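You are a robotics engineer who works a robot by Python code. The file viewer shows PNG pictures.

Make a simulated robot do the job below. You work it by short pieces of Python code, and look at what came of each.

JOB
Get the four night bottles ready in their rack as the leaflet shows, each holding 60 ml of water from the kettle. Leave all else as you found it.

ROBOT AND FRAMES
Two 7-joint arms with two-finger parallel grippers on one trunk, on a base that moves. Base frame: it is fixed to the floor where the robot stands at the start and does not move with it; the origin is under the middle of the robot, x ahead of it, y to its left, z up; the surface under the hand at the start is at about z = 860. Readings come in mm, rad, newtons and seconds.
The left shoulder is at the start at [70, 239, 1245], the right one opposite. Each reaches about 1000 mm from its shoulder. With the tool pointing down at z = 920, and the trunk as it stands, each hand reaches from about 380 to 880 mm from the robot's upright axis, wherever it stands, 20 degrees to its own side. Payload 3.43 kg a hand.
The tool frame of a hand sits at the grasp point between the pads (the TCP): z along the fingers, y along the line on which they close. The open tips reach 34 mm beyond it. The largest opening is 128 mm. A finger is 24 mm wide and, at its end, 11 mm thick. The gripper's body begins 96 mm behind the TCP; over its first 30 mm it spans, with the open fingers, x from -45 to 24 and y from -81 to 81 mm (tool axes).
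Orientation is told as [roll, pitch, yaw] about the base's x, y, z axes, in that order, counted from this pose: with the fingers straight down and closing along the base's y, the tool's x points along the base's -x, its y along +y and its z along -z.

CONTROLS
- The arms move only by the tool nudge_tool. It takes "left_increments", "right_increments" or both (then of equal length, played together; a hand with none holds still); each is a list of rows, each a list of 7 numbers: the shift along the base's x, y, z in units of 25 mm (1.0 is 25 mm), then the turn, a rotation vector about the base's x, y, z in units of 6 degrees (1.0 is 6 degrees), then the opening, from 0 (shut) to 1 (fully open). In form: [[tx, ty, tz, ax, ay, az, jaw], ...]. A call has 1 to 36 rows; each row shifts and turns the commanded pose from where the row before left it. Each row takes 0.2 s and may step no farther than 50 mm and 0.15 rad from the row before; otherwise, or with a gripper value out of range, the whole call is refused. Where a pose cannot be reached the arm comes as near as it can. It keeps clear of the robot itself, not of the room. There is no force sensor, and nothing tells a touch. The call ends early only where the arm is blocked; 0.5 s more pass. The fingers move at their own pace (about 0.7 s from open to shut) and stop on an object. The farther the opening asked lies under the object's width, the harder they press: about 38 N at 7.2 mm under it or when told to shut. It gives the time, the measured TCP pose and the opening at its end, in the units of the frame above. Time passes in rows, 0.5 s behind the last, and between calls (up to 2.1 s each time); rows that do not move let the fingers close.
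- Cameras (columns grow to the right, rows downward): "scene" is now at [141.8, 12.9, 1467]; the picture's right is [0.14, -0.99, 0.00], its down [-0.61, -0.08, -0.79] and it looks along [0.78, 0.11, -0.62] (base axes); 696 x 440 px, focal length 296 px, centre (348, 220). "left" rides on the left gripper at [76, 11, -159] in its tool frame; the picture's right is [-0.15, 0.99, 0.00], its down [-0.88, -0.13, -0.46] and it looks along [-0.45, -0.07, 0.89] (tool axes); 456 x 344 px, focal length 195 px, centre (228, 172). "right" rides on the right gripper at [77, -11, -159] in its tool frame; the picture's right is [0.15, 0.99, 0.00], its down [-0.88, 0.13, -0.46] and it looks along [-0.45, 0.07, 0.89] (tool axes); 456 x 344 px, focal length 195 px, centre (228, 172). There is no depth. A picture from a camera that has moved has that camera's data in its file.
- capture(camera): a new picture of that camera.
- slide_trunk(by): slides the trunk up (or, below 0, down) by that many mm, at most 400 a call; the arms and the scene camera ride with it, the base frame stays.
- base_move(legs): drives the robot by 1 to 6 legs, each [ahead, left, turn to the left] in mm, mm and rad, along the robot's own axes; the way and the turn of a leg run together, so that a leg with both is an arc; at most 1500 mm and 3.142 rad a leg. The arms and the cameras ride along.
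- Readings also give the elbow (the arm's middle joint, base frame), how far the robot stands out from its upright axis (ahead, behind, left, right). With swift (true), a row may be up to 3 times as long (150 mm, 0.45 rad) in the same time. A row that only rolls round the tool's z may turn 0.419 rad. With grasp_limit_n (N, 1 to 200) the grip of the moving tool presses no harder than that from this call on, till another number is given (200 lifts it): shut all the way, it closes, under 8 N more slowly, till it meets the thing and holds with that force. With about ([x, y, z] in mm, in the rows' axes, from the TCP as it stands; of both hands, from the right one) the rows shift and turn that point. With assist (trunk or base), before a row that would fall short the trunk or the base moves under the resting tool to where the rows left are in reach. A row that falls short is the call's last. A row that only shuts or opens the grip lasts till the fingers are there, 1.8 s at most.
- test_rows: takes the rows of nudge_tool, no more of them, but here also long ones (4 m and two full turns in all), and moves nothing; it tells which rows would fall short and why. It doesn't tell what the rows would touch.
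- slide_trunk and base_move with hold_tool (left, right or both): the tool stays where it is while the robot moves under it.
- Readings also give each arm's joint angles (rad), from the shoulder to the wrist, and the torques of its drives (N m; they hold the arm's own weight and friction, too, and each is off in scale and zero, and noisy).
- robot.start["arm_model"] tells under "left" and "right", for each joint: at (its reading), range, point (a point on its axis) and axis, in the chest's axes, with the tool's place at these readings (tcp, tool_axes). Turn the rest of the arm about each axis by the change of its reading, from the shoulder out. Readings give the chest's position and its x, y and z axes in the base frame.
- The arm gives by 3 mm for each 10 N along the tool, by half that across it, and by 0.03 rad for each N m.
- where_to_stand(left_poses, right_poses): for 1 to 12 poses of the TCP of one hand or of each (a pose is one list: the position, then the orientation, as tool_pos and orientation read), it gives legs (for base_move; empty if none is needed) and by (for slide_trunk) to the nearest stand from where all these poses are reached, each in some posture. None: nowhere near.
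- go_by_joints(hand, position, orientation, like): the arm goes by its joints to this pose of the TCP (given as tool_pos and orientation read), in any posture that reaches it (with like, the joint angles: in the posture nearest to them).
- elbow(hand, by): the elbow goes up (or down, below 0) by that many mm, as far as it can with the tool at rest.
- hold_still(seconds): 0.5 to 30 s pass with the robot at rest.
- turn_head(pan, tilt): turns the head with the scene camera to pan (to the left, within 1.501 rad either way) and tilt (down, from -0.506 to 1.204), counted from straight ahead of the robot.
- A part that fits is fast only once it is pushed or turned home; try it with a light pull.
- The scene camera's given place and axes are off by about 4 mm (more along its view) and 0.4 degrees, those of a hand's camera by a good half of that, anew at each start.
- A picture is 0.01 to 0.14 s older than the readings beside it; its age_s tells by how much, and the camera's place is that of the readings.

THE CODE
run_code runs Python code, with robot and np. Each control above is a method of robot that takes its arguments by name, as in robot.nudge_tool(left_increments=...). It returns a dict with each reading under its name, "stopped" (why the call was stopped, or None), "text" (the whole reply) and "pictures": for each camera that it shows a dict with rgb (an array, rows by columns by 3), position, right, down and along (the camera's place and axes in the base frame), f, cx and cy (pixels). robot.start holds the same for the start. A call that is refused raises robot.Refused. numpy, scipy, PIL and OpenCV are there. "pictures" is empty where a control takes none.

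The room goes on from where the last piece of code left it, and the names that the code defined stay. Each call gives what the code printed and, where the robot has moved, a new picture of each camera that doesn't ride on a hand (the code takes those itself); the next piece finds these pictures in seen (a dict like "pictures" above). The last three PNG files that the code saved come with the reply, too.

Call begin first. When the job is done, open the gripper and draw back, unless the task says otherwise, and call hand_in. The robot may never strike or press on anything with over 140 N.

Request:
begin()

```text
The code runs in /workdir/runs/start0.
clock: 0.0
left_tool_pos: [470.9, 331.5, 1104.9]
left_orientation: [0.001, 0.0, -0.001]
left_grip_width: 128.2
left_joint angles: [-0.581, 2.262, 0.557, 2.185, 1.977, -1.147, 0.909]
left_joint torques: [16.54, 11.51, 5.91, -2.85, 0.15, 0.26, -0.03]
left_elbow: [250.5, 558.1, 1464.9]
right_tool_pos: [506.5, -123.2, 1119.3]
right_orientation: [-0.001, 0.002, 0.001]
right_grip_width: 128.4
right_joint angles: [1.88, 0.597, -1.642, 2.044, -1.299, 1.546, -1.707]
right_joint torques: [22.5, -2.18, 8.28, -2.84, -0.06, -0.11, 0.1]
right_elbow: [426.4, -453.5, 1355.7]
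trunk travel left (down, up): [-725.0, 215.0]
robot x, y, heading: [1.1, 0.2, -0.001]
stands out: [553.0, 299.0, 646.0, 521.0]
chest position: [3.3, 0.0, 1244.7]
chest axes: [[1.0, 0.0, -0.0036], [0.0, 1.0, -0.0007], [0.0036, 0.0007, 1.0]]
head pan, tilt: [0.136, 0.661]
at 0 s; pictures: scene
```

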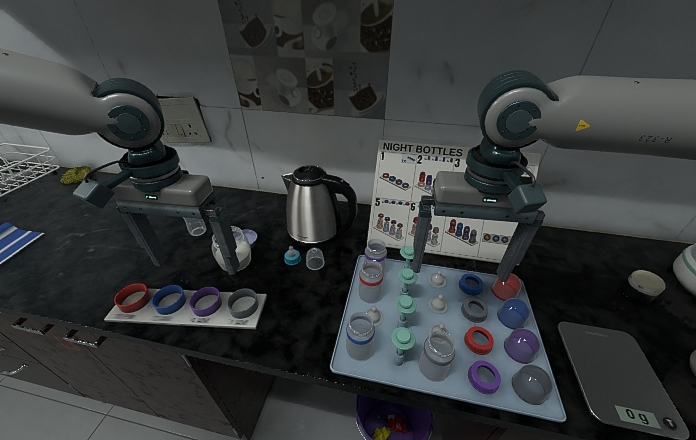

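```python
from PIL import Image
import numpy as np, cv2
def save(pic,name,scale=2,crop=None):
    im=Image.fromarray(pic['rgb'])
    if crop: im=im.crop(crop)
    im=im.resize((int(im.width*scale),int(im.height*scale)),Image.LANCZOS)
    im.save(name)
print(robot.start.keys())
print(robot.start['arm_model'])
for c in ['scene','left','right']:
    r=robot.capture(camera=c)
    p=r['pictures'][c]
    print({k:v for k,v in p.items() if k!='rgb'})
    save(p,c+'.png',2)
print(r.keys()); print(r['text'])
```

```text
dict_keys(['stopped', 'text', 'clock', 'left_tool_pos', 'left_orientation', 'left_grip_width', 'left_joint angles', 'left_joint torques', 'left_elbow', 'right_tool_pos', 'right_orientation', 'right_grip_width', 'right_joint angles', 'right_joint torques', 'right_elbow', 'trunk travel left (down, up)', 'robot x, y, heading', 'stands out', 'chest position', 'chest axes', 'head pan, tilt', 'pictures', 'arm_model'])
{'left': {'at': [-0.58137, 2.26195, 0.55693, 2.18498, 1.97676, -1.14668, 0.90897], 'range': [[-1.15192, 2.96706], [-0.40143, 2.56563], [-2.56563, 2.56563], [0.03491, 2.51327], [-2.86234, 2.86234], [-2.00713, 2.00713], [-3.00197, 3.00197]], 'point': [[65.5, 162.4, 0.7], [65.5, 238.6, 0.8], [110.2, 337.6, 69.5], [245.1, 557.5, 225.7], [332.5, 494.3, 193.7], [461.2, 329.7, 100.3], [461.5, 329.7, 45.3]], 'axis': [[0.0, -1.0, -0.0007], [0.8377, 0.0004, -0.5461], [-0.3481, -0.7702, -0.5345], [0.0856, 0.5416, -0.8362], [-0.5623, 0.7192, 0.4082], [-0.7895, -0.6138, -0.0061], [-0.007, -0.0008, 1.0]], 'slides': [False, False, False, False, False, False, False], 'tcp': [462.8, 329.9, -135.7], 'tool_axes': [[-1.0, 0.001, -0.007], [0.001, 1.0, 0.0008], [0.007, 0.0008, -1.0]]}, 'right': {'at': [1.87989, 0.59673, -1.64288, 2.04326, -1.29922, 1.54671, -1.70711], 'range':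 [[-1.15192, 2.96706], [-0.40143, 2.56563], [-2.56563, 2.56563], [0.03491, 2.51327], [-2.86234, 2.86234], [-2.00713, 2.00713], [-3.00197, 3.00197]], 'point': [[65.5, -164.1, 0.5], [65.5, -240.3, 0.4], [166.6, -312.5, 33.1], [420.8, -454.1, 112.7], [466.6, -351.5, 119.2], [497.8, -124.9, 114.1], [498.1, -124.8, 59.1]], 'axis': [[0.0, -1.0, -0.0007], [0.3077, 0.0006, -0.9515], [0.7871, -0.5621, 0.2542], [-0.2685, 0.0589, 0.9615], [0.1364, 0.9904, -0.0225], [-0.9907, 0.1363, -0.006], [0.0062, 0.0008, -1.0]], 'slides': [False, False, False, False, False, False, False], 'tcp': [499.3, -124.7, -121.9], 'tool_axes': [[-1.0, 0.0005, -0.0062], [0.0004, 1.0, 0.0008], [0.0062, 0.0008, -1.0]]}}
{'position': array([ 141.8,   12.9, 1467. ]), 'right': array([ 1.364e-01, -9.907e-01,  2.000e-04]), 'down': array([-0.6119, -0.0844, -0.7865]), 'along': array([ 0.7791,  0.1071, -0.6176]), 'f': 296.5, 'cx': 348.0, 'cy': 220.0, 'age_s': 0.043}
{'position': array([ 394.4,  343.6, 1263. ]), 'right': array([ 1.482e-01,  9.890e-01, -7.000e-04]), 'down': array([ 0.8799, -0.1315,  0.4565]), 'along': array([ 0.4513, -0.0683, -0.8897]), 'f': 195.4, 'cx': 228.0, 'cy': 172.0, 'age_s': 0.037}
{'position': array([ 430.8, -134.5, 1278. ]), 'right': array([-1.452e-01,  9.894e-01,  1.000e-04]), 'down': array([0.8808, 0.1292, 0.4556]), 'along': array([ 0.4508,  0.0662, -0.8903]), 'f': 195.4, 'cx': 228.0, 'cy': 172.0, 'age_s': 0.039}
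dict_keys(['stopped', 'text', 'taken', 'pictures'])
taken
at 0 s; pictures: scene.png, left.png, right.png
```

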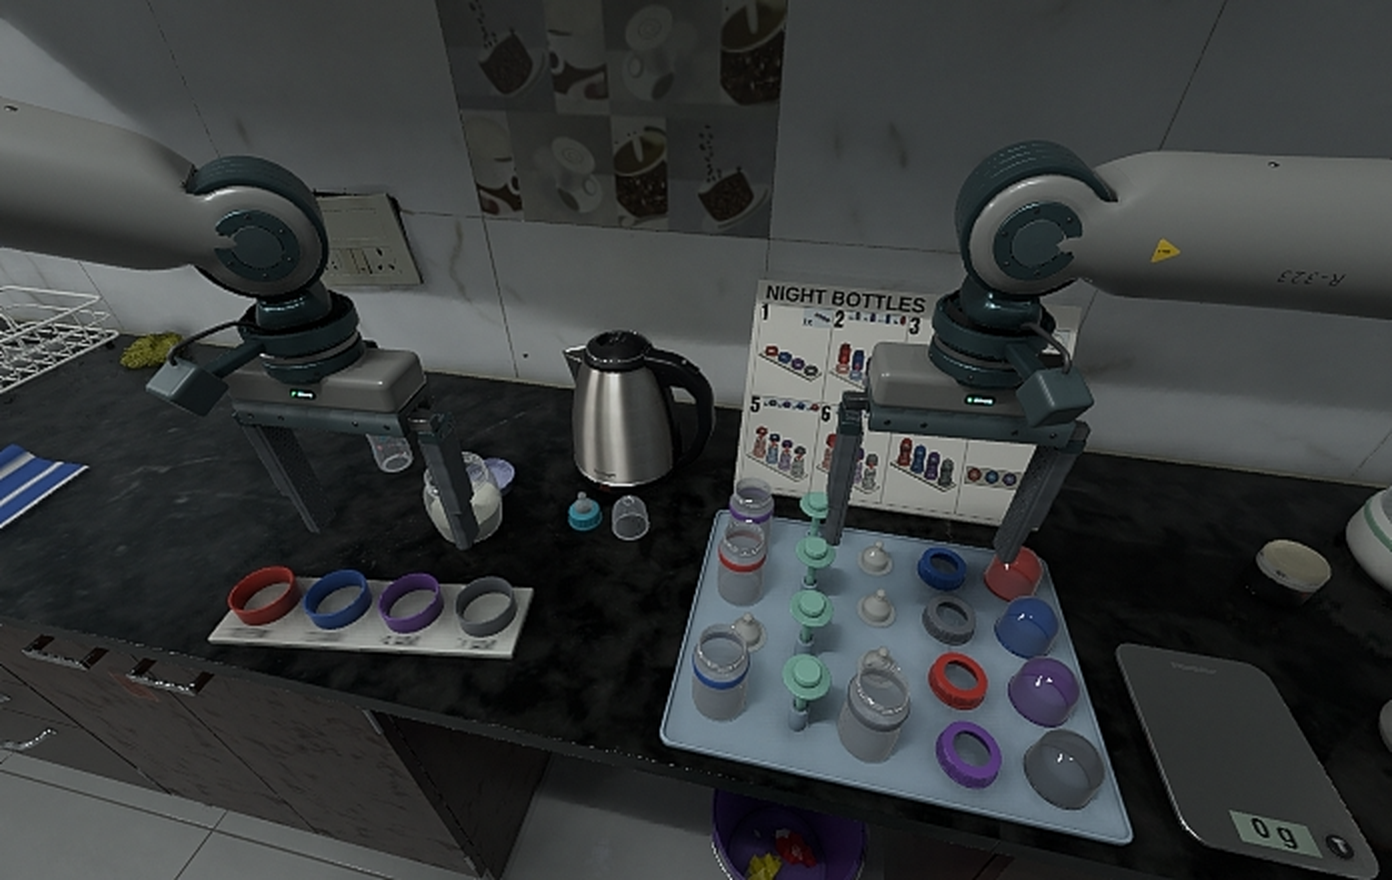

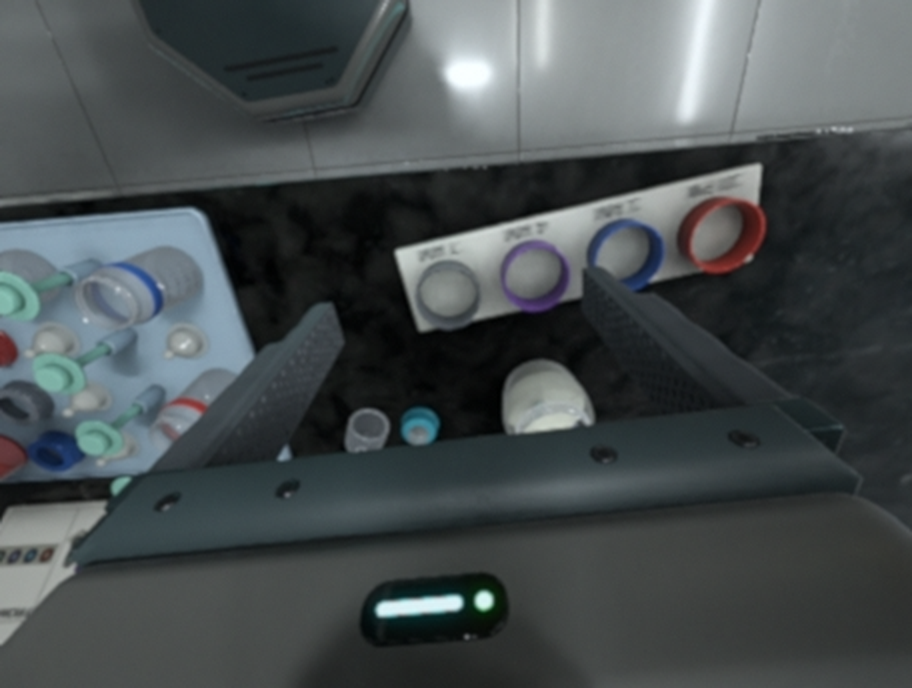

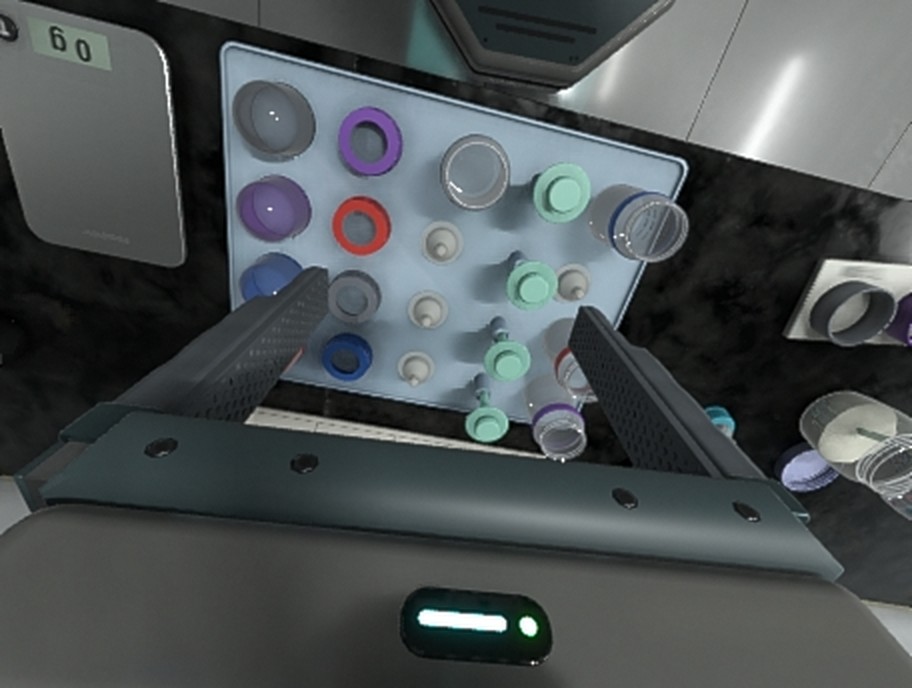

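```python
from scipy.spatial.transform import Rotation as Rot
import json, time
R0=np.diag([-1.,1,-1])
def o2R(o): return Rot.from_euler('xyz',o).as_matrix()@R0
def R2o(R): return Rot.from_matrix(R@R0.T).as_euler('xyz')
def ray(p,u,v):
    d=p['along']+p['right']*(u-p['cx'])/p['f']+p['down']*(v-p['cy'])/p['f']
    return np.array(p['position'],float),d/np.linalg.norm(d)
def onz(p,u,v,z):
    o,d=ray(p,u,v); return o+d*(z-o[2])/d[2]
def proj(p,X):
    X=np.asarray(X,float); d=X-p['position']
    z=d@p['along']
    return np.stack([p['cx']+p['f']*(d@p['right'])/z, p['cy']+p['f']*(d@p['down'])/z],-1)
def tri(obs):
    A=np.zeros((3,3));b=np.zeros(3)
    for p,u,v in obs:
        o,d=ray(p,u,v);M=np.eye(3)-np.outer(d,d);A+=M;b+=M@o
    X=np.linalg.solve(A,b)
    return X,[np.round(proj(p,X)-[u,v],1) for p,u,v in obs]
np.set_printoptions(precision=2,suppress=True,linewidth=150)
PICS={}
def cap(c,key=None):
    p=robot.capture(camera=c)['pictures'][c]
    if key: PICS[key]=p
    return p
s0=cap('scene','s0');l0=cap('left','l0');r0=cap('right','r0')
for n,(u,v) in dict(trayFL=(331,369),trayFR=(566,420),trayBL=(359,256),leafBL=(369,246),kettle=(312,236),rack_grey=(243,307),rack_red=(132,302),scaleFL=(595,417),scaleBL=(558,324),edge1=(190,357),edge2=(500,417),wall1=(250,189),wall2=(620,235)).items():
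    print(n,onz(s0,u,v,860))
```

```text
trayFL [419.74  85.71 860.  ]
trayFR [ 388.54 -345.72  860.  ]
trayBL [746.06  64.06 860.  ]
leafBL [791.72  39.01 860.  ]
kettle [812.67 217.82 860.  ]
rack_grey [536.18 322.8  860.  ]
rack_red [512.79 598.26 860.  ]
scaleFL [ 400.67 -399.37  860.  ]
scaleBL [ 590.99 -411.22  860.  ]
edge1 [403.93 381.65 860.  ]
edge2 [ 377.38 -230.34  860.  ]
wall1 [1046.45  515.53  860.  ]
wall2 [ 948.36 -731.53  860.  ]
at 0 s; pictures: none, as the robot has not moved
```

```python
ST=dict(robot.start)
def upd(r):
    for k,v in r.items():
        if k not in('pictures',): ST[k]=v
    return r
def pos(h): return np.array(ST[h+'_tool_pos'],float)
def rot(h): return o2R(ST[h+'_orientation'])
JAW={'left':1.0,'right':1.0}
def mkrows(p0,Ra,p1,Rb,jaw,step=30,astep=0.12,n=None):
    dp=np.asarray(p1,float)-p0; rv=Rot.from_matrix(Rb@Ra.T).as_rotvec()
    if n is None: n=max(1,int(np.ceil(max(np.linalg.norm(dp)/step,np.linalg.norm(rv)/astep))))
    return [list(dp/n/25)+list(np.degrees(rv/n)/6)+[jaw] for i in range(n)]
def send(h,rows,**kw):
    r=None
    for i in range(0,len(rows),36):
        r=upd(robot.nudge_tool(**{h+'_increments':[[float(x) for x in w] for w in rows[i:i+36]]},**kw))
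        if r['stopped']:
            print('STOPPED',r['stopped']); break
    return r
def show(h):
    print(h,'pos',pos(h),'ori deg',np.degrees(ST[h+'_orientation']),'w',ST[h+'_grip_width'],'q',np.array(ST[h+'_joint angles']),'elb',ST[h+'_elbow'],'t',ST['clock'])
r=send('right',mkrows(pos('right'),rot('right'),[500,-400,1180],o2R([0,0,0]),1.0))
print(r['text']); print(r['pictures'].keys())
upd(robot.turn_head(pan=-0.25,tilt=0.62))
s=cap('scene','s1')
save(s,'a.png',5,(230,100,500,280))
```

```text
clock: 3.5
left_tool_pos: [471.1, 330.0, 1104.8]
left_orientation: [0.001, 0.002, -0.001]
left_grip_width: 128.2
left_joint angles: [-0.579, 2.264, 0.56, 2.18, 1.986, -1.152, 0.902]
left_joint torques: [16.66, 11.6, 5.97, -2.86, 0.14, 0.25, -0.03]
left_elbow: [249.7, 556.9, 1469.7]
right_tool_pos: [500.1, -402.5, 1182.1]
right_orientation: [-0.001, 0.002, 0.001]
right_grip_width: 128.4
right_joint angles: [1.998, 1.157, -1.611, 1.948, -1.276, 1.833, -2.316]
right_joint torques: [16.06, -8.67, 7.78, -2.67, -0.22, -0.21, 0.16]
right_elbow: [252.8, -621.1, 1321.4]
right joints allow a turn about the tool's z of: [5.411, -0.698]
trunk travel left (down, up): [-725.0, 215.0]
robot x, y, heading: [1.1, 0.2, -0.001]
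stands out: [555.0, 299.0, 644.0, 694.0]
chest position: [3.3, 0.0, 1241.9]
chest axes: [[1.0, 0.0, -0.0031], [0.0, 1.0, 0.0003], [0.0031, -0.0003, 1.0]]
head pan, tilt: [0.136, 0.661]
dict_keys([])
at 5 s; pictures: scene, a.png
```

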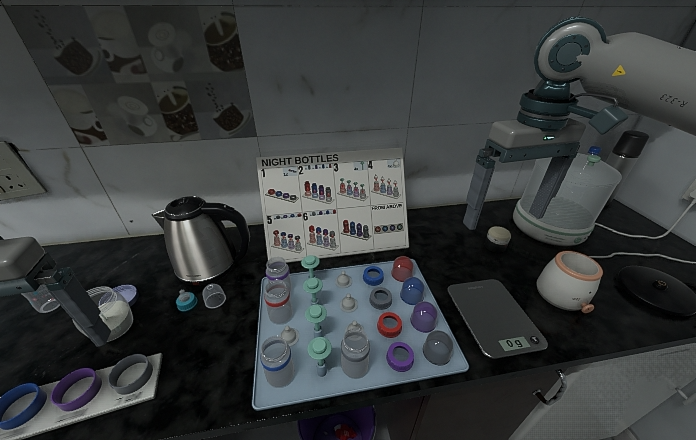

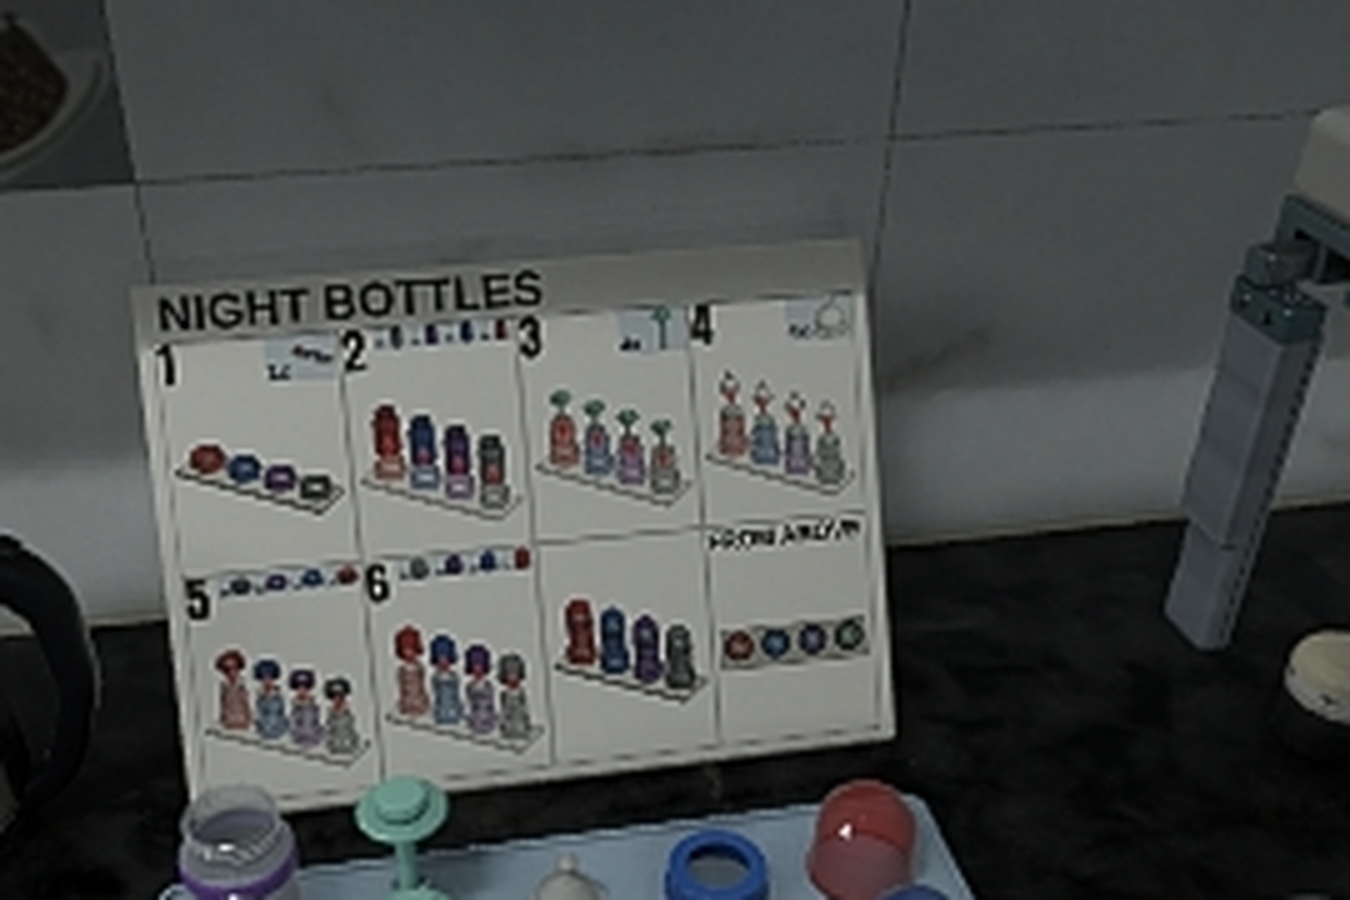

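```python
def go(h,p=None,R=None,jaw=None,step=30,astep=0.12,n=None,fix=0,quiet=False,**kw):
    if jaw is not None: JAW[h]=jaw
    p=pos(h) if p is None else np.asarray(p,float)
    R=rot(h) if R is None else R
    r=send(h,mkrows(pos(h),rot(h),p,R,JAW[h],step,astep,n),**kw)
    for i in range(fix):
        if r['stopped']: break
        e=np.linalg.norm(p-pos(h)); ea=np.linalg.norm(Rot.from_matrix(R@rot(h).T).as_rotvec())
        if e<0.6 and ea<0.005: break
        r=send(h,mkrows(pos(h),rot(h),p,R,JAW[h],step,astep),**kw)
    if not quiet: show(h)
    return r
def D(*a): return o2R(np.radians(a))
t=robot.test_rows(right_increments=mkrows(pos('right'),rot('right'),[680,-150,1120],D(0,-55,0),1.0))
print(t['text'])
go('right',[680,-150,1120],D(0,-55,0))
p=cap('right','r1')
im=Image.fromarray(p['rgb']).rotate(180).resize((456*3,344*3),Image.LANCZOS); im.save('a.png')
```

```text
every row is in reach
right pos [ 678.3 -147.9 1116.8] ori deg [  0.8  -55.35  -0.63] w 128.4 q [ 1.7   0.67 -1.7   2.18 -2.5   1.45 -1.52] elb [423.3, -481.3, 1285.7] t 8.4
at 8 s; pictures: scene, a.png
```

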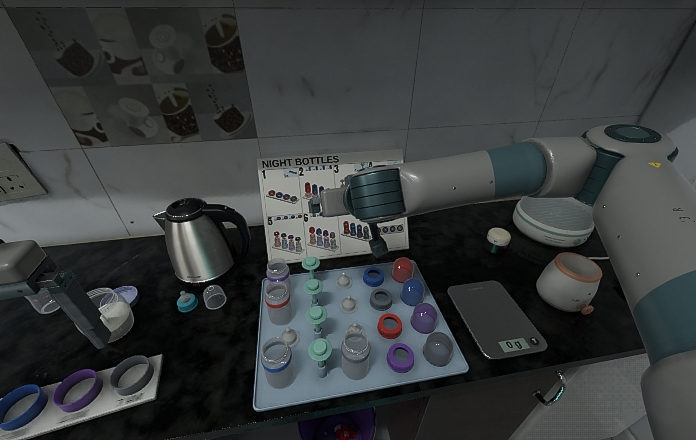

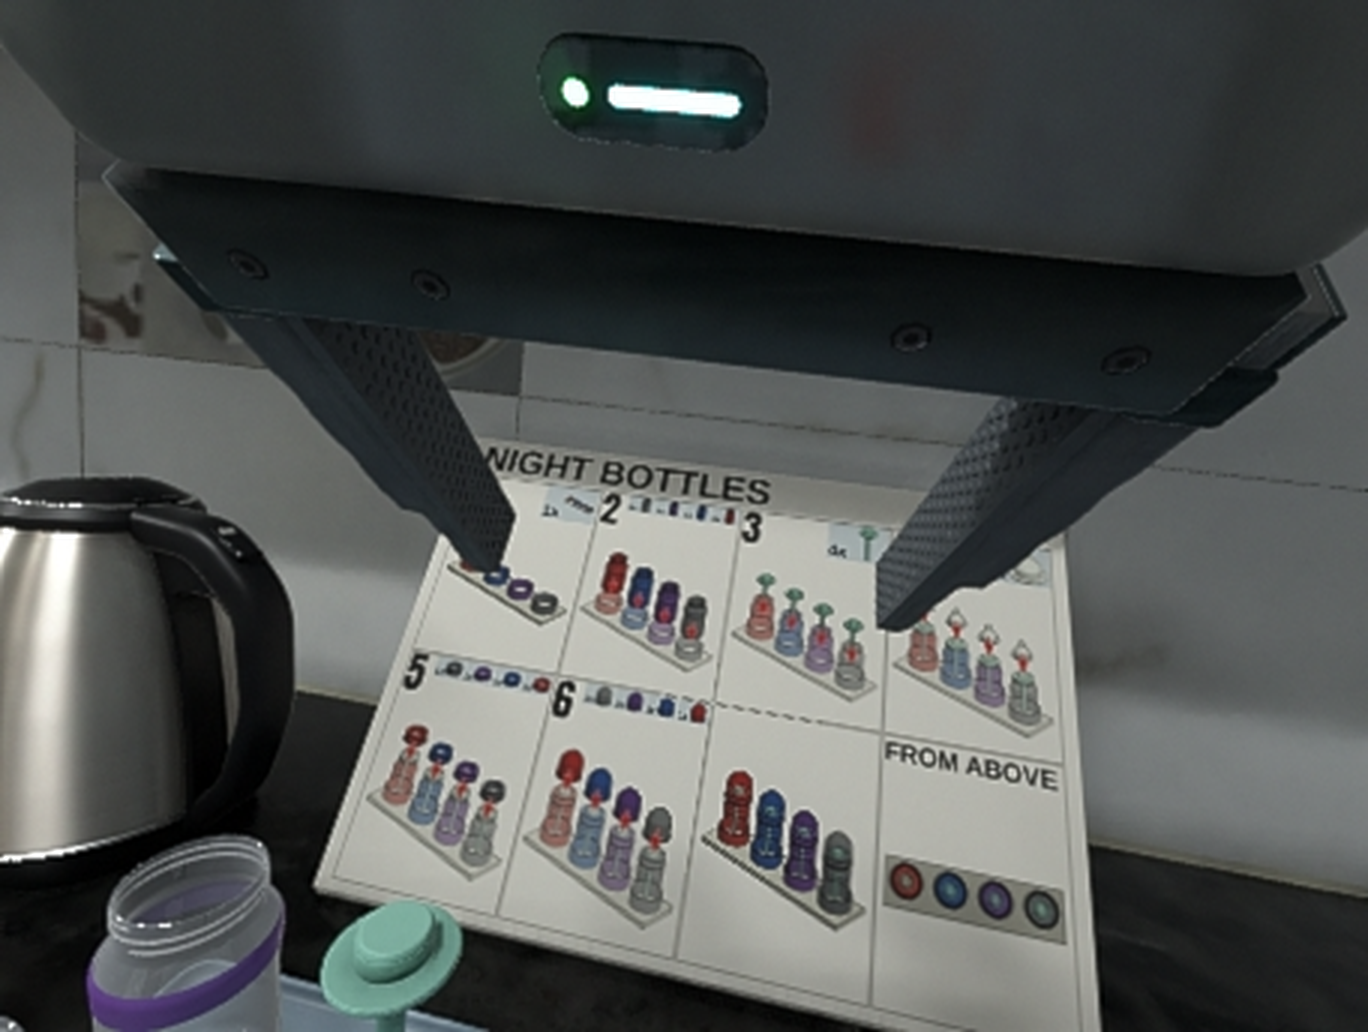

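```python
def un3(x,y,s=3): return (456-x/s,344-y/s)
s1=PICS['s1'];r1=PICS['r1']
def c5(x,y): return (230+x/5,100+y/5)
for n,a,b in [('S',(770,492),(540,288)),('3',(750,528),(530,340)),('5',(414,672),(197,600)),('6',(563,698),(378,585)),('grey above',(1042,908),(848,636)),('vent',(395,935),(402,795))]:
    print(n,tri([(r1,*un3(*a)),(s1,*c5(*b))]))
```

```text
S (array([ 926.87, -191.9 , 1111.28]), [array([ 0., -0.]), array([ 0., -0.])])
3 (array([ 911.55, -181.16, 1086.23]), [array([-0.4,  0.1]), array([-0.3,  0.1])])
5 (array([856.66,  26.53, 973.74]), [array([-0.5,  0.7]), array([-0.1,  0.5])])
6 (array([847.21, -75.37, 974.29]), [array([-0.2,  0.3]), array([-0.1,  0.2])])
grey above (array([ 800.5, -352.7,  919.9]), [array([0.3, 0.7]), array([0.1, 0.2])])
vent (array([681.  , -64.61, 962.4 ]), [array([-0.4,  1.8]), array([0.2, 0.6])])
at 8 s; pictures: none, as the robot has not moved
```

```python
def hv(p,name,s=3,crop=None):
    im=Image.fromarray(p['rgb']).rotate(180)
    if crop: im=im.crop(crop)
    im.resize((int(im.width*s),int(im.height*s)),Image.LANCZOS).save(name)
go('right',[830,-90,1130],D(0,-60,0))
p=cap('right','r2');hv(p,'a.png')
go('right',[820,-270,1130],D(0,-60,0))
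p=cap('right','r3');hv(p,'b.png')
go('right',[765,-70,1050],D(0,-50,0))
p=cap('right','r4');hv(p,'c.png')
```

```text
right pos [ 832.1  -90.5 1133.5] ori deg [ -0.52 -59.53   0.52] w 128.4 q [ 1.67  0.44 -1.69  1.64 -2.52  1.2  -1.7 ] elb [471.6, -390.7, 1282.3] t 10.1
right pos [ 817.2 -268.  1129.3] ori deg [  0.23 -60.39   0.17] w 128.4 q [ 1.69  0.81 -1.72  1.77 -2.51  1.   -1.82] elb [387.1, -526.1, 1270.0] t 12.0
right pos [ 766.7  -71.2 1051.1] ori deg [ -0.4  -49.68  -0.11] w 128.4 q [ 1.61  0.43 -1.72  1.77 -2.44  1.31 -1.61] elb [471.2, -386.1, 1252.4] t 14.1
at 14 s; pictures: scene, a.png, b.png, c.png
```

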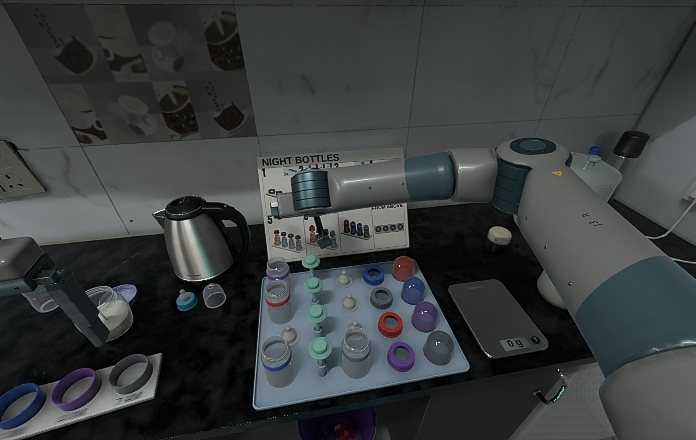

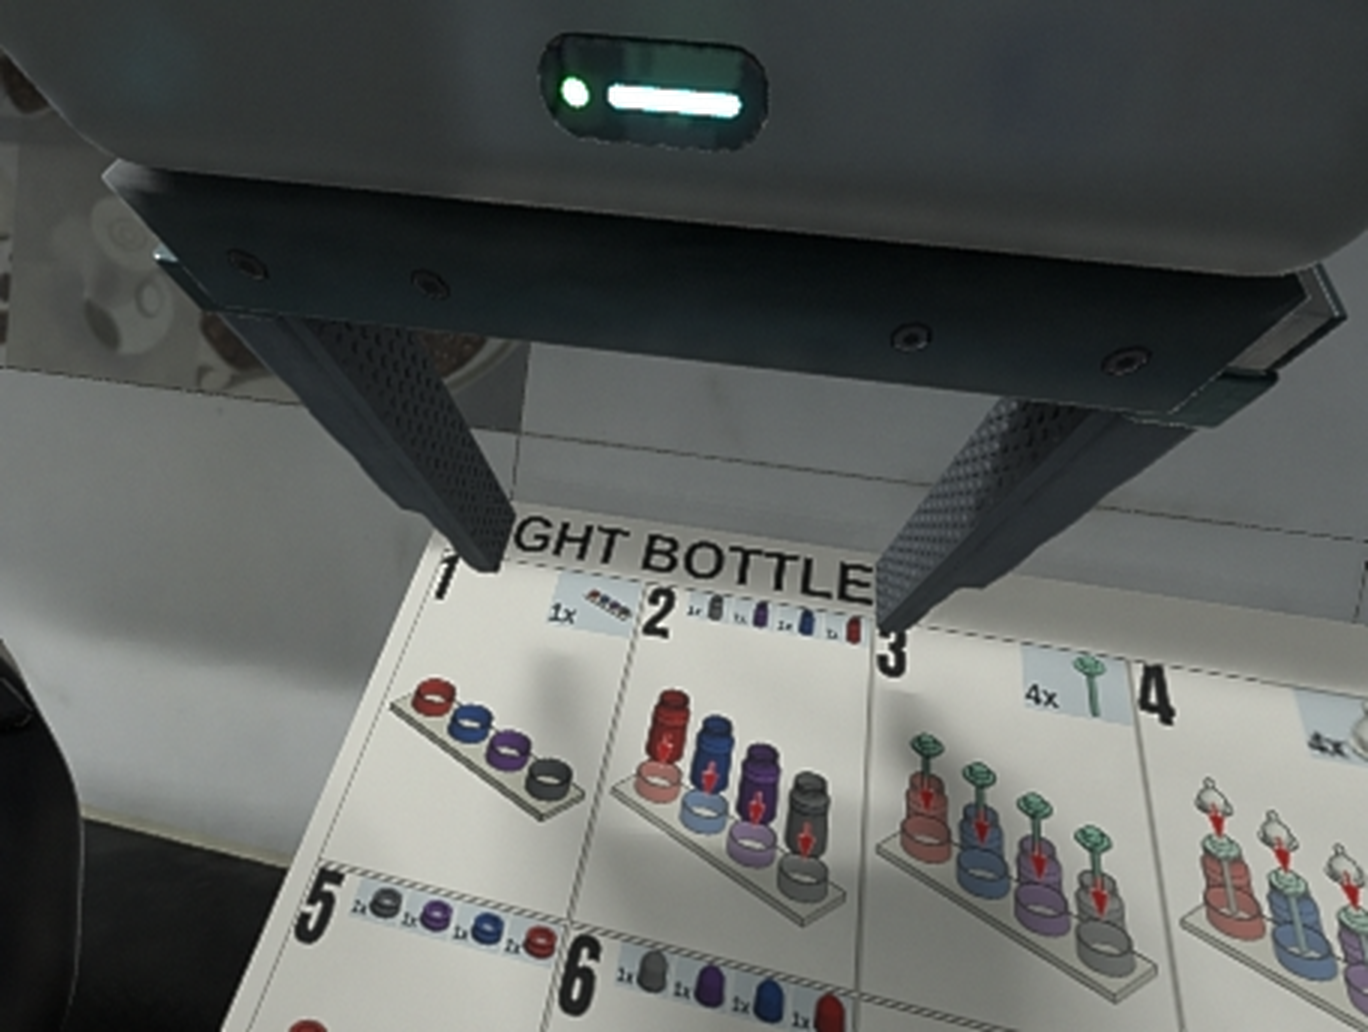

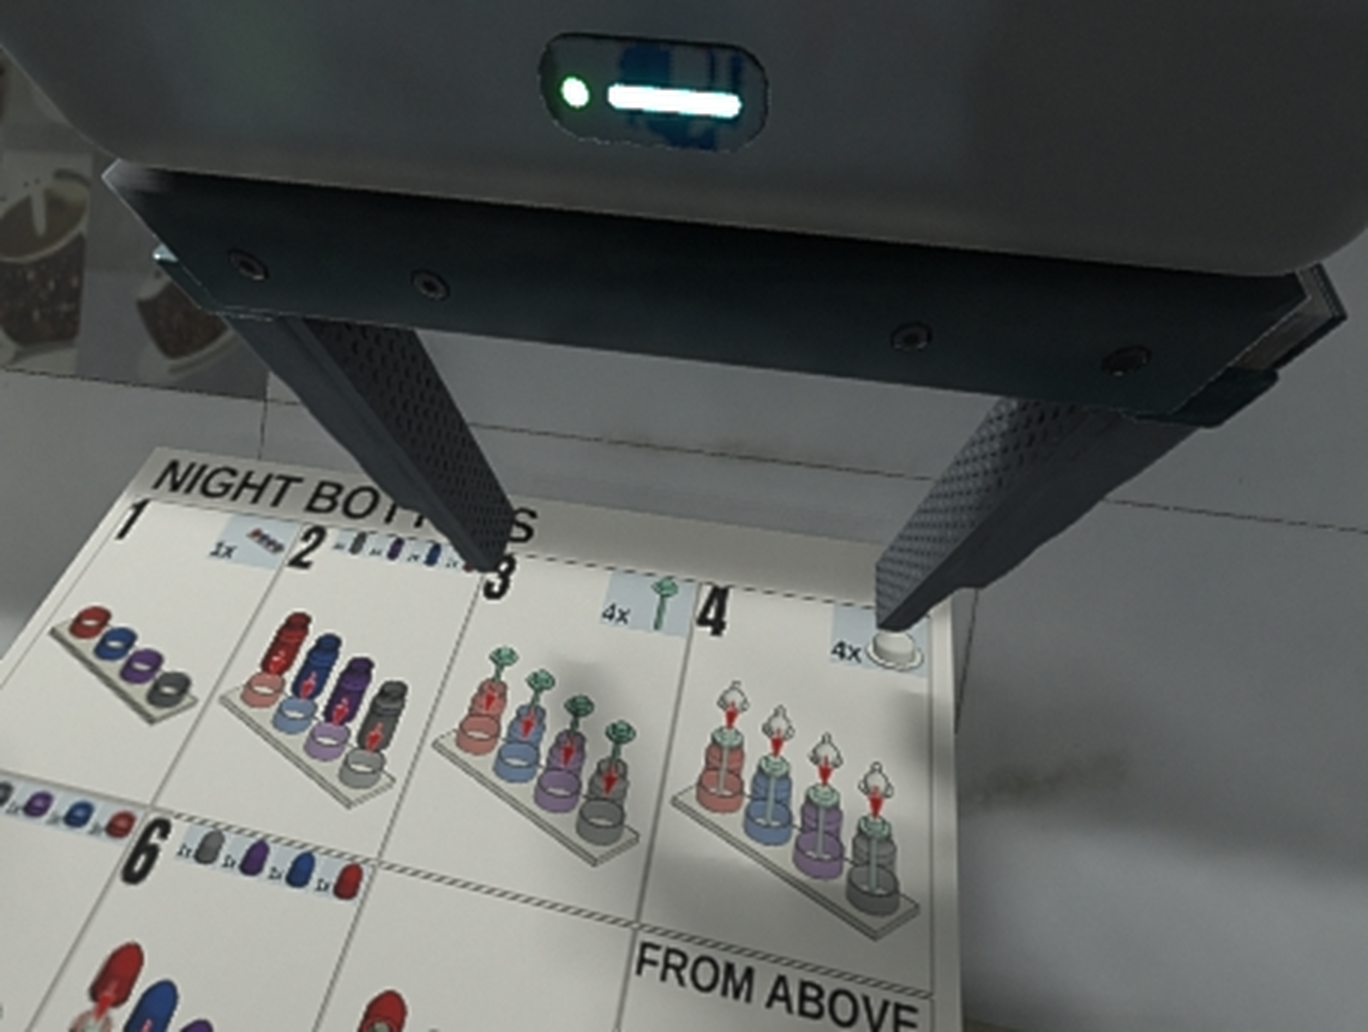

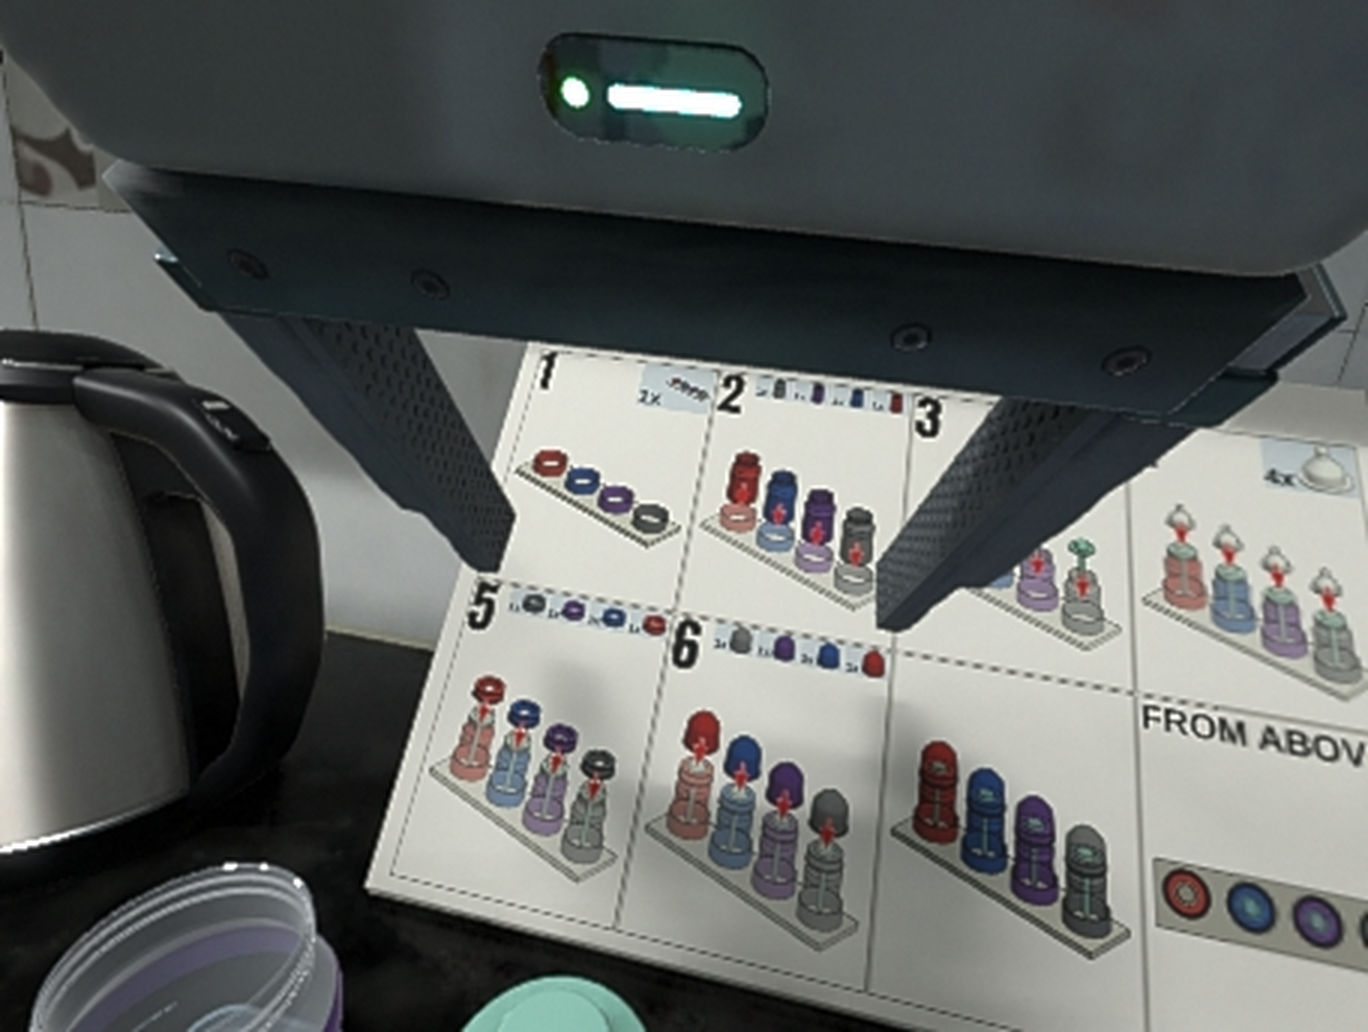

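```python
go('right',[720,-100,1130],D(0,-20,0))
go('right',[680,-60,1100],D(0,0,0))
p=cap('right','t1');hv(p,'a.png')
go('right',[680,-230,1060],D(0,0,0))
p=cap('right','t2');hv(p,'b.png')
go('right',[540,-230,1060],D(0,0,0))
p=cap('right','t3');hv(p,'c.png')
```

```text
right pos [ 718.8 -101.5 1126.4] ori deg [  0.   -20.17   0.17] w 128.4 q [ 1.77  0.44 -1.58  1.58 -1.71  1.5  -2.  ] elb [463.8, -393.0, 1320.9] t 15.7
right pos [ 681.7  -58.2 1102.8] ori deg [ 0.   -0.06 -0.17] w 128.4 q [ 1.72  0.3  -1.55  1.36 -1.45  1.66 -2.08] elb [485.9, -336.0, 1305.6] t 16.8
right pos [ 680.4 -230.1 1060.4] ori deg [ 0.06 -0.06 -0.17] w 128.4 q [ 1.67  0.63 -1.58  1.5  -1.5   1.62 -2.27] elb [431.6, -465.0, 1277.2] t 18.6
right pos [ 540.2 -229.6 1056.9] ori deg [-0.17 -0.06  0.23] w 128.4 q [ 1.69  0.83 -1.57  2.02 -1.47  1.62 -1.95] elb [382.7, -531.5, 1276.8] t 20.2
at 20 s; pictures: scene, a.png, b.png, c.png
```

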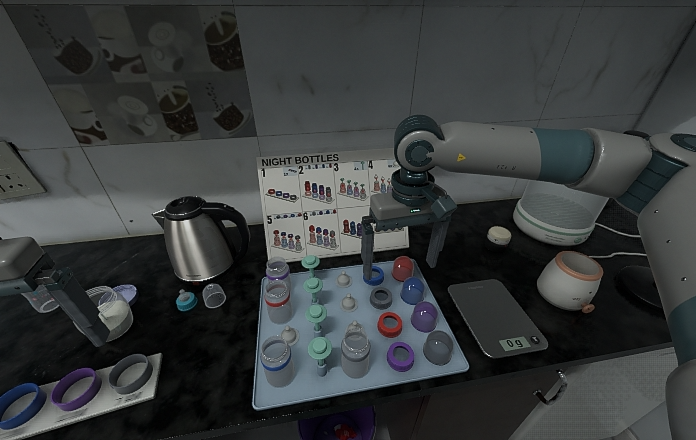

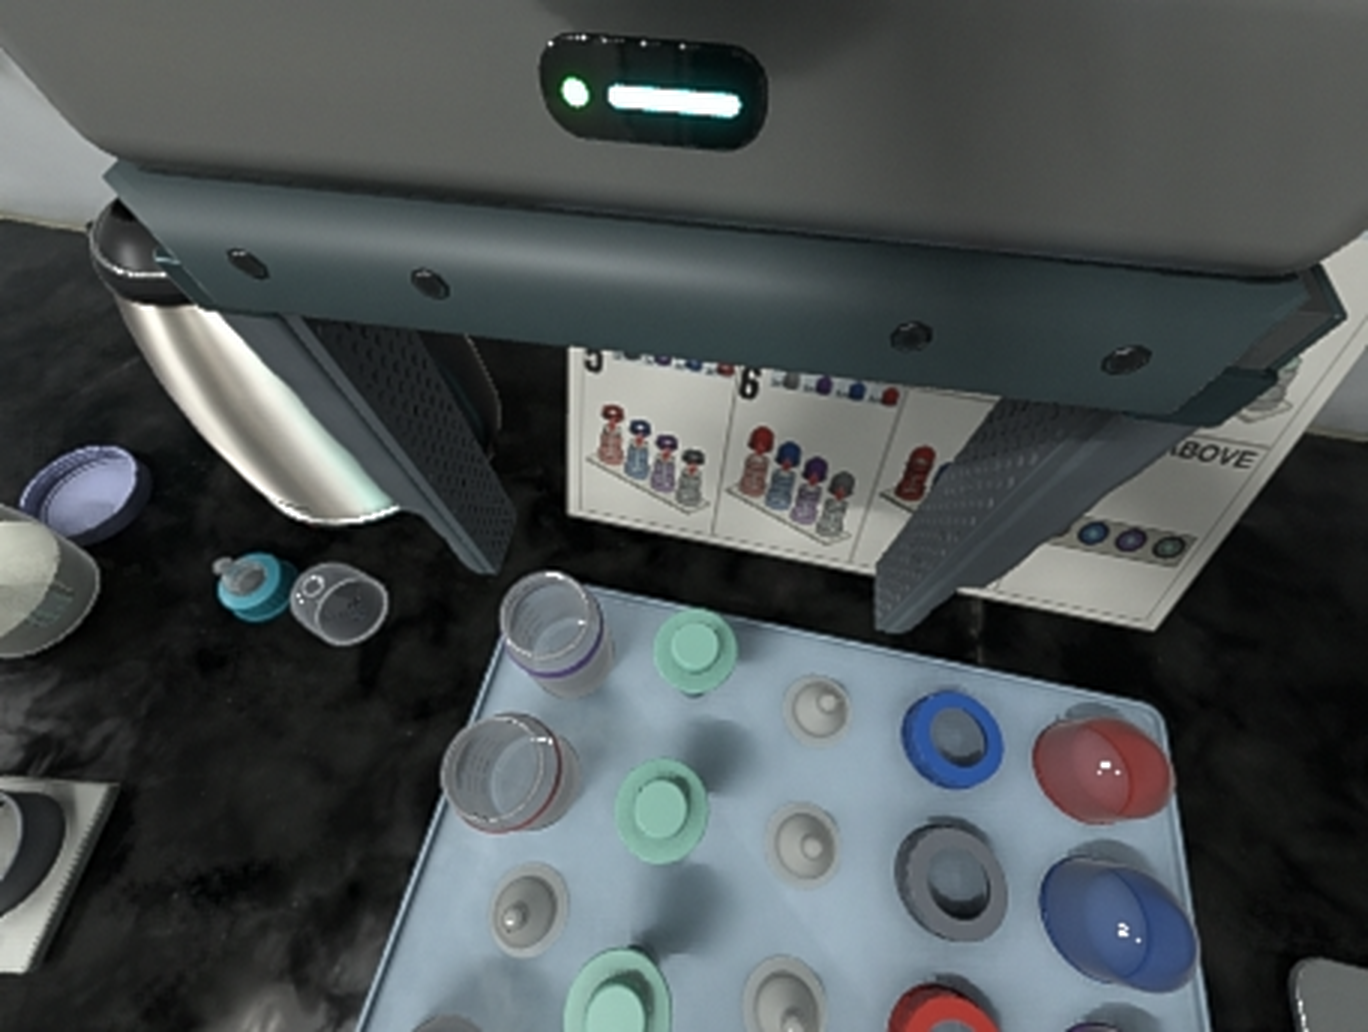

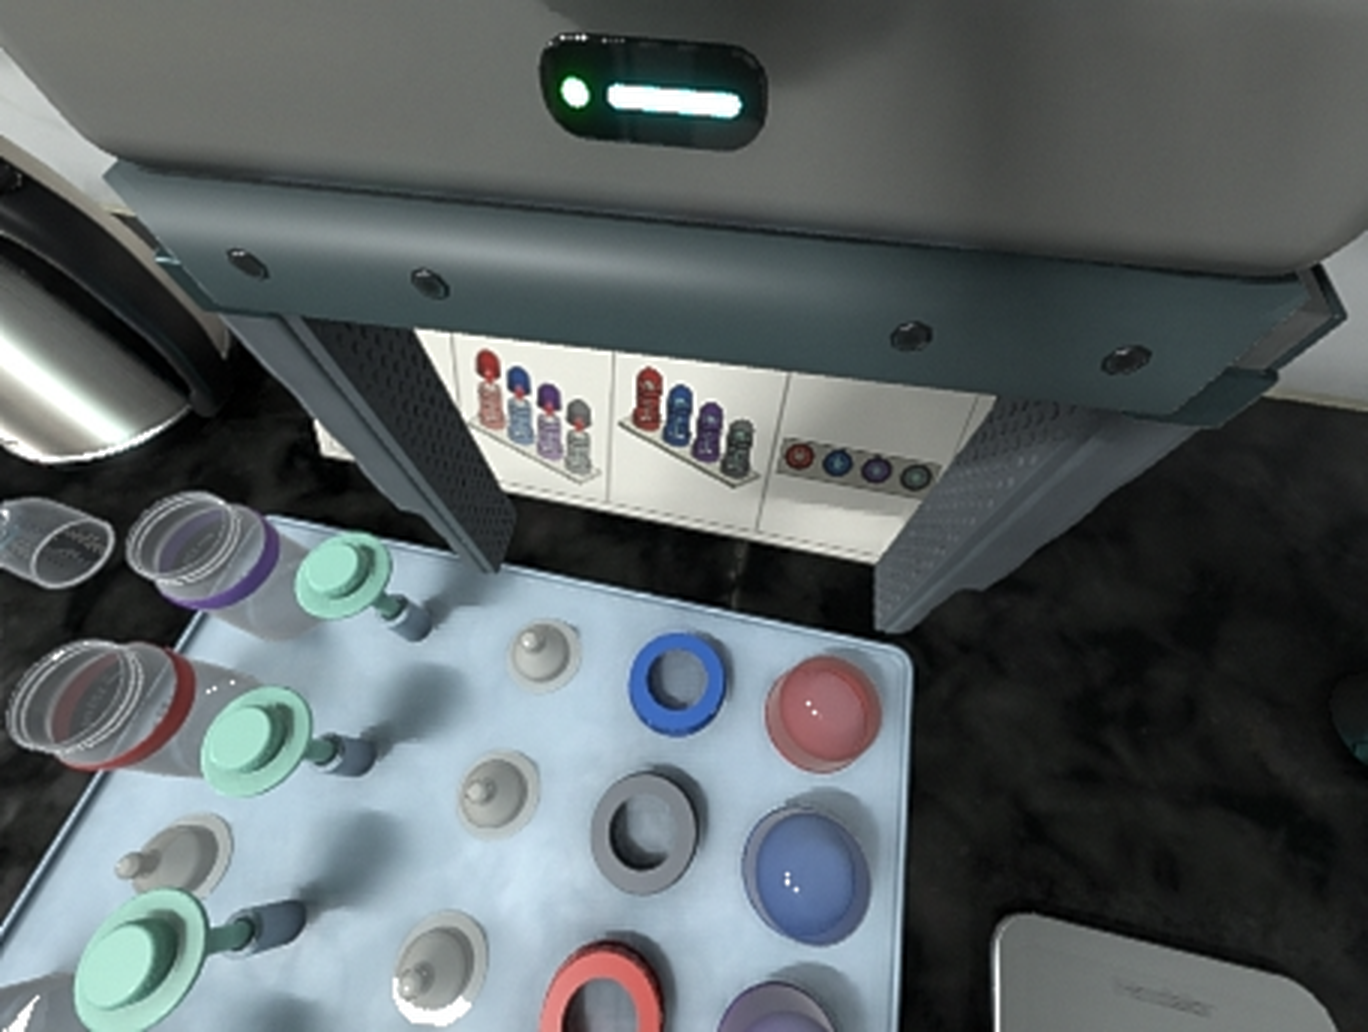

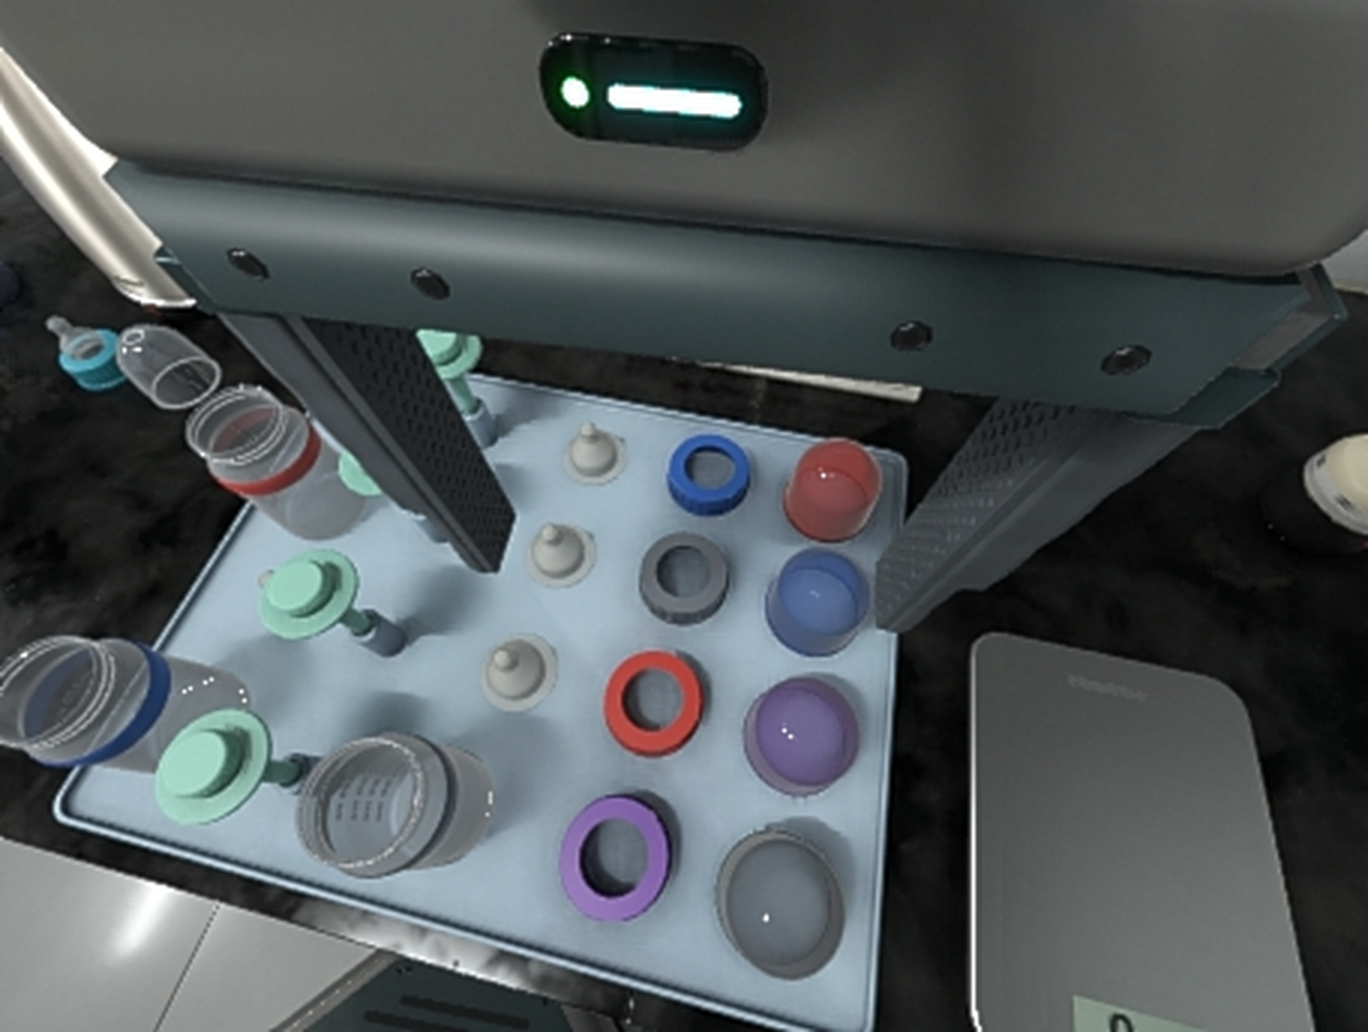

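```python
go('right',[540,-60,1060],D(0,0,0))
p=cap('right','t4');hv(p,'a.png')
go('right',[480,-100,1060],D(0,-25,0))
p=cap('right','t5');hv(p,'b.png')
go('right',[560,-470,1040],D(0,0,0))
p=cap('right','t6');hv(p,'c.png')
```

```text
right pos [ 536.9  -59.2 1064.4] ori deg [-0.06  0.17 -0.46] w 128.4 q [ 1.7   0.44 -1.57  1.91 -1.45  1.58 -1.66] elb [469.1, -392.7, 1289.3] t 22.0
right pos [ 482.4 -100.4 1058.7] ori deg [  0.23 -24.98   0.63] w 128.4 q [ 1.74  0.55 -1.64  2.43 -1.89  1.61 -1.26] elb [449.1, -433.4, 1298.6] t 23.4
right pos [ 560.6 -472.6 1040.3] ori deg [-0.29 -0.23 -0.46] w 128.4 q [ 1.7   1.2  -1.65  1.77 -1.52  1.6  -2.56] elb [255.0, -626.1, 1263.4] t 27.0
at 27 s; pictures: scene, a.png, b.png, c.png
```

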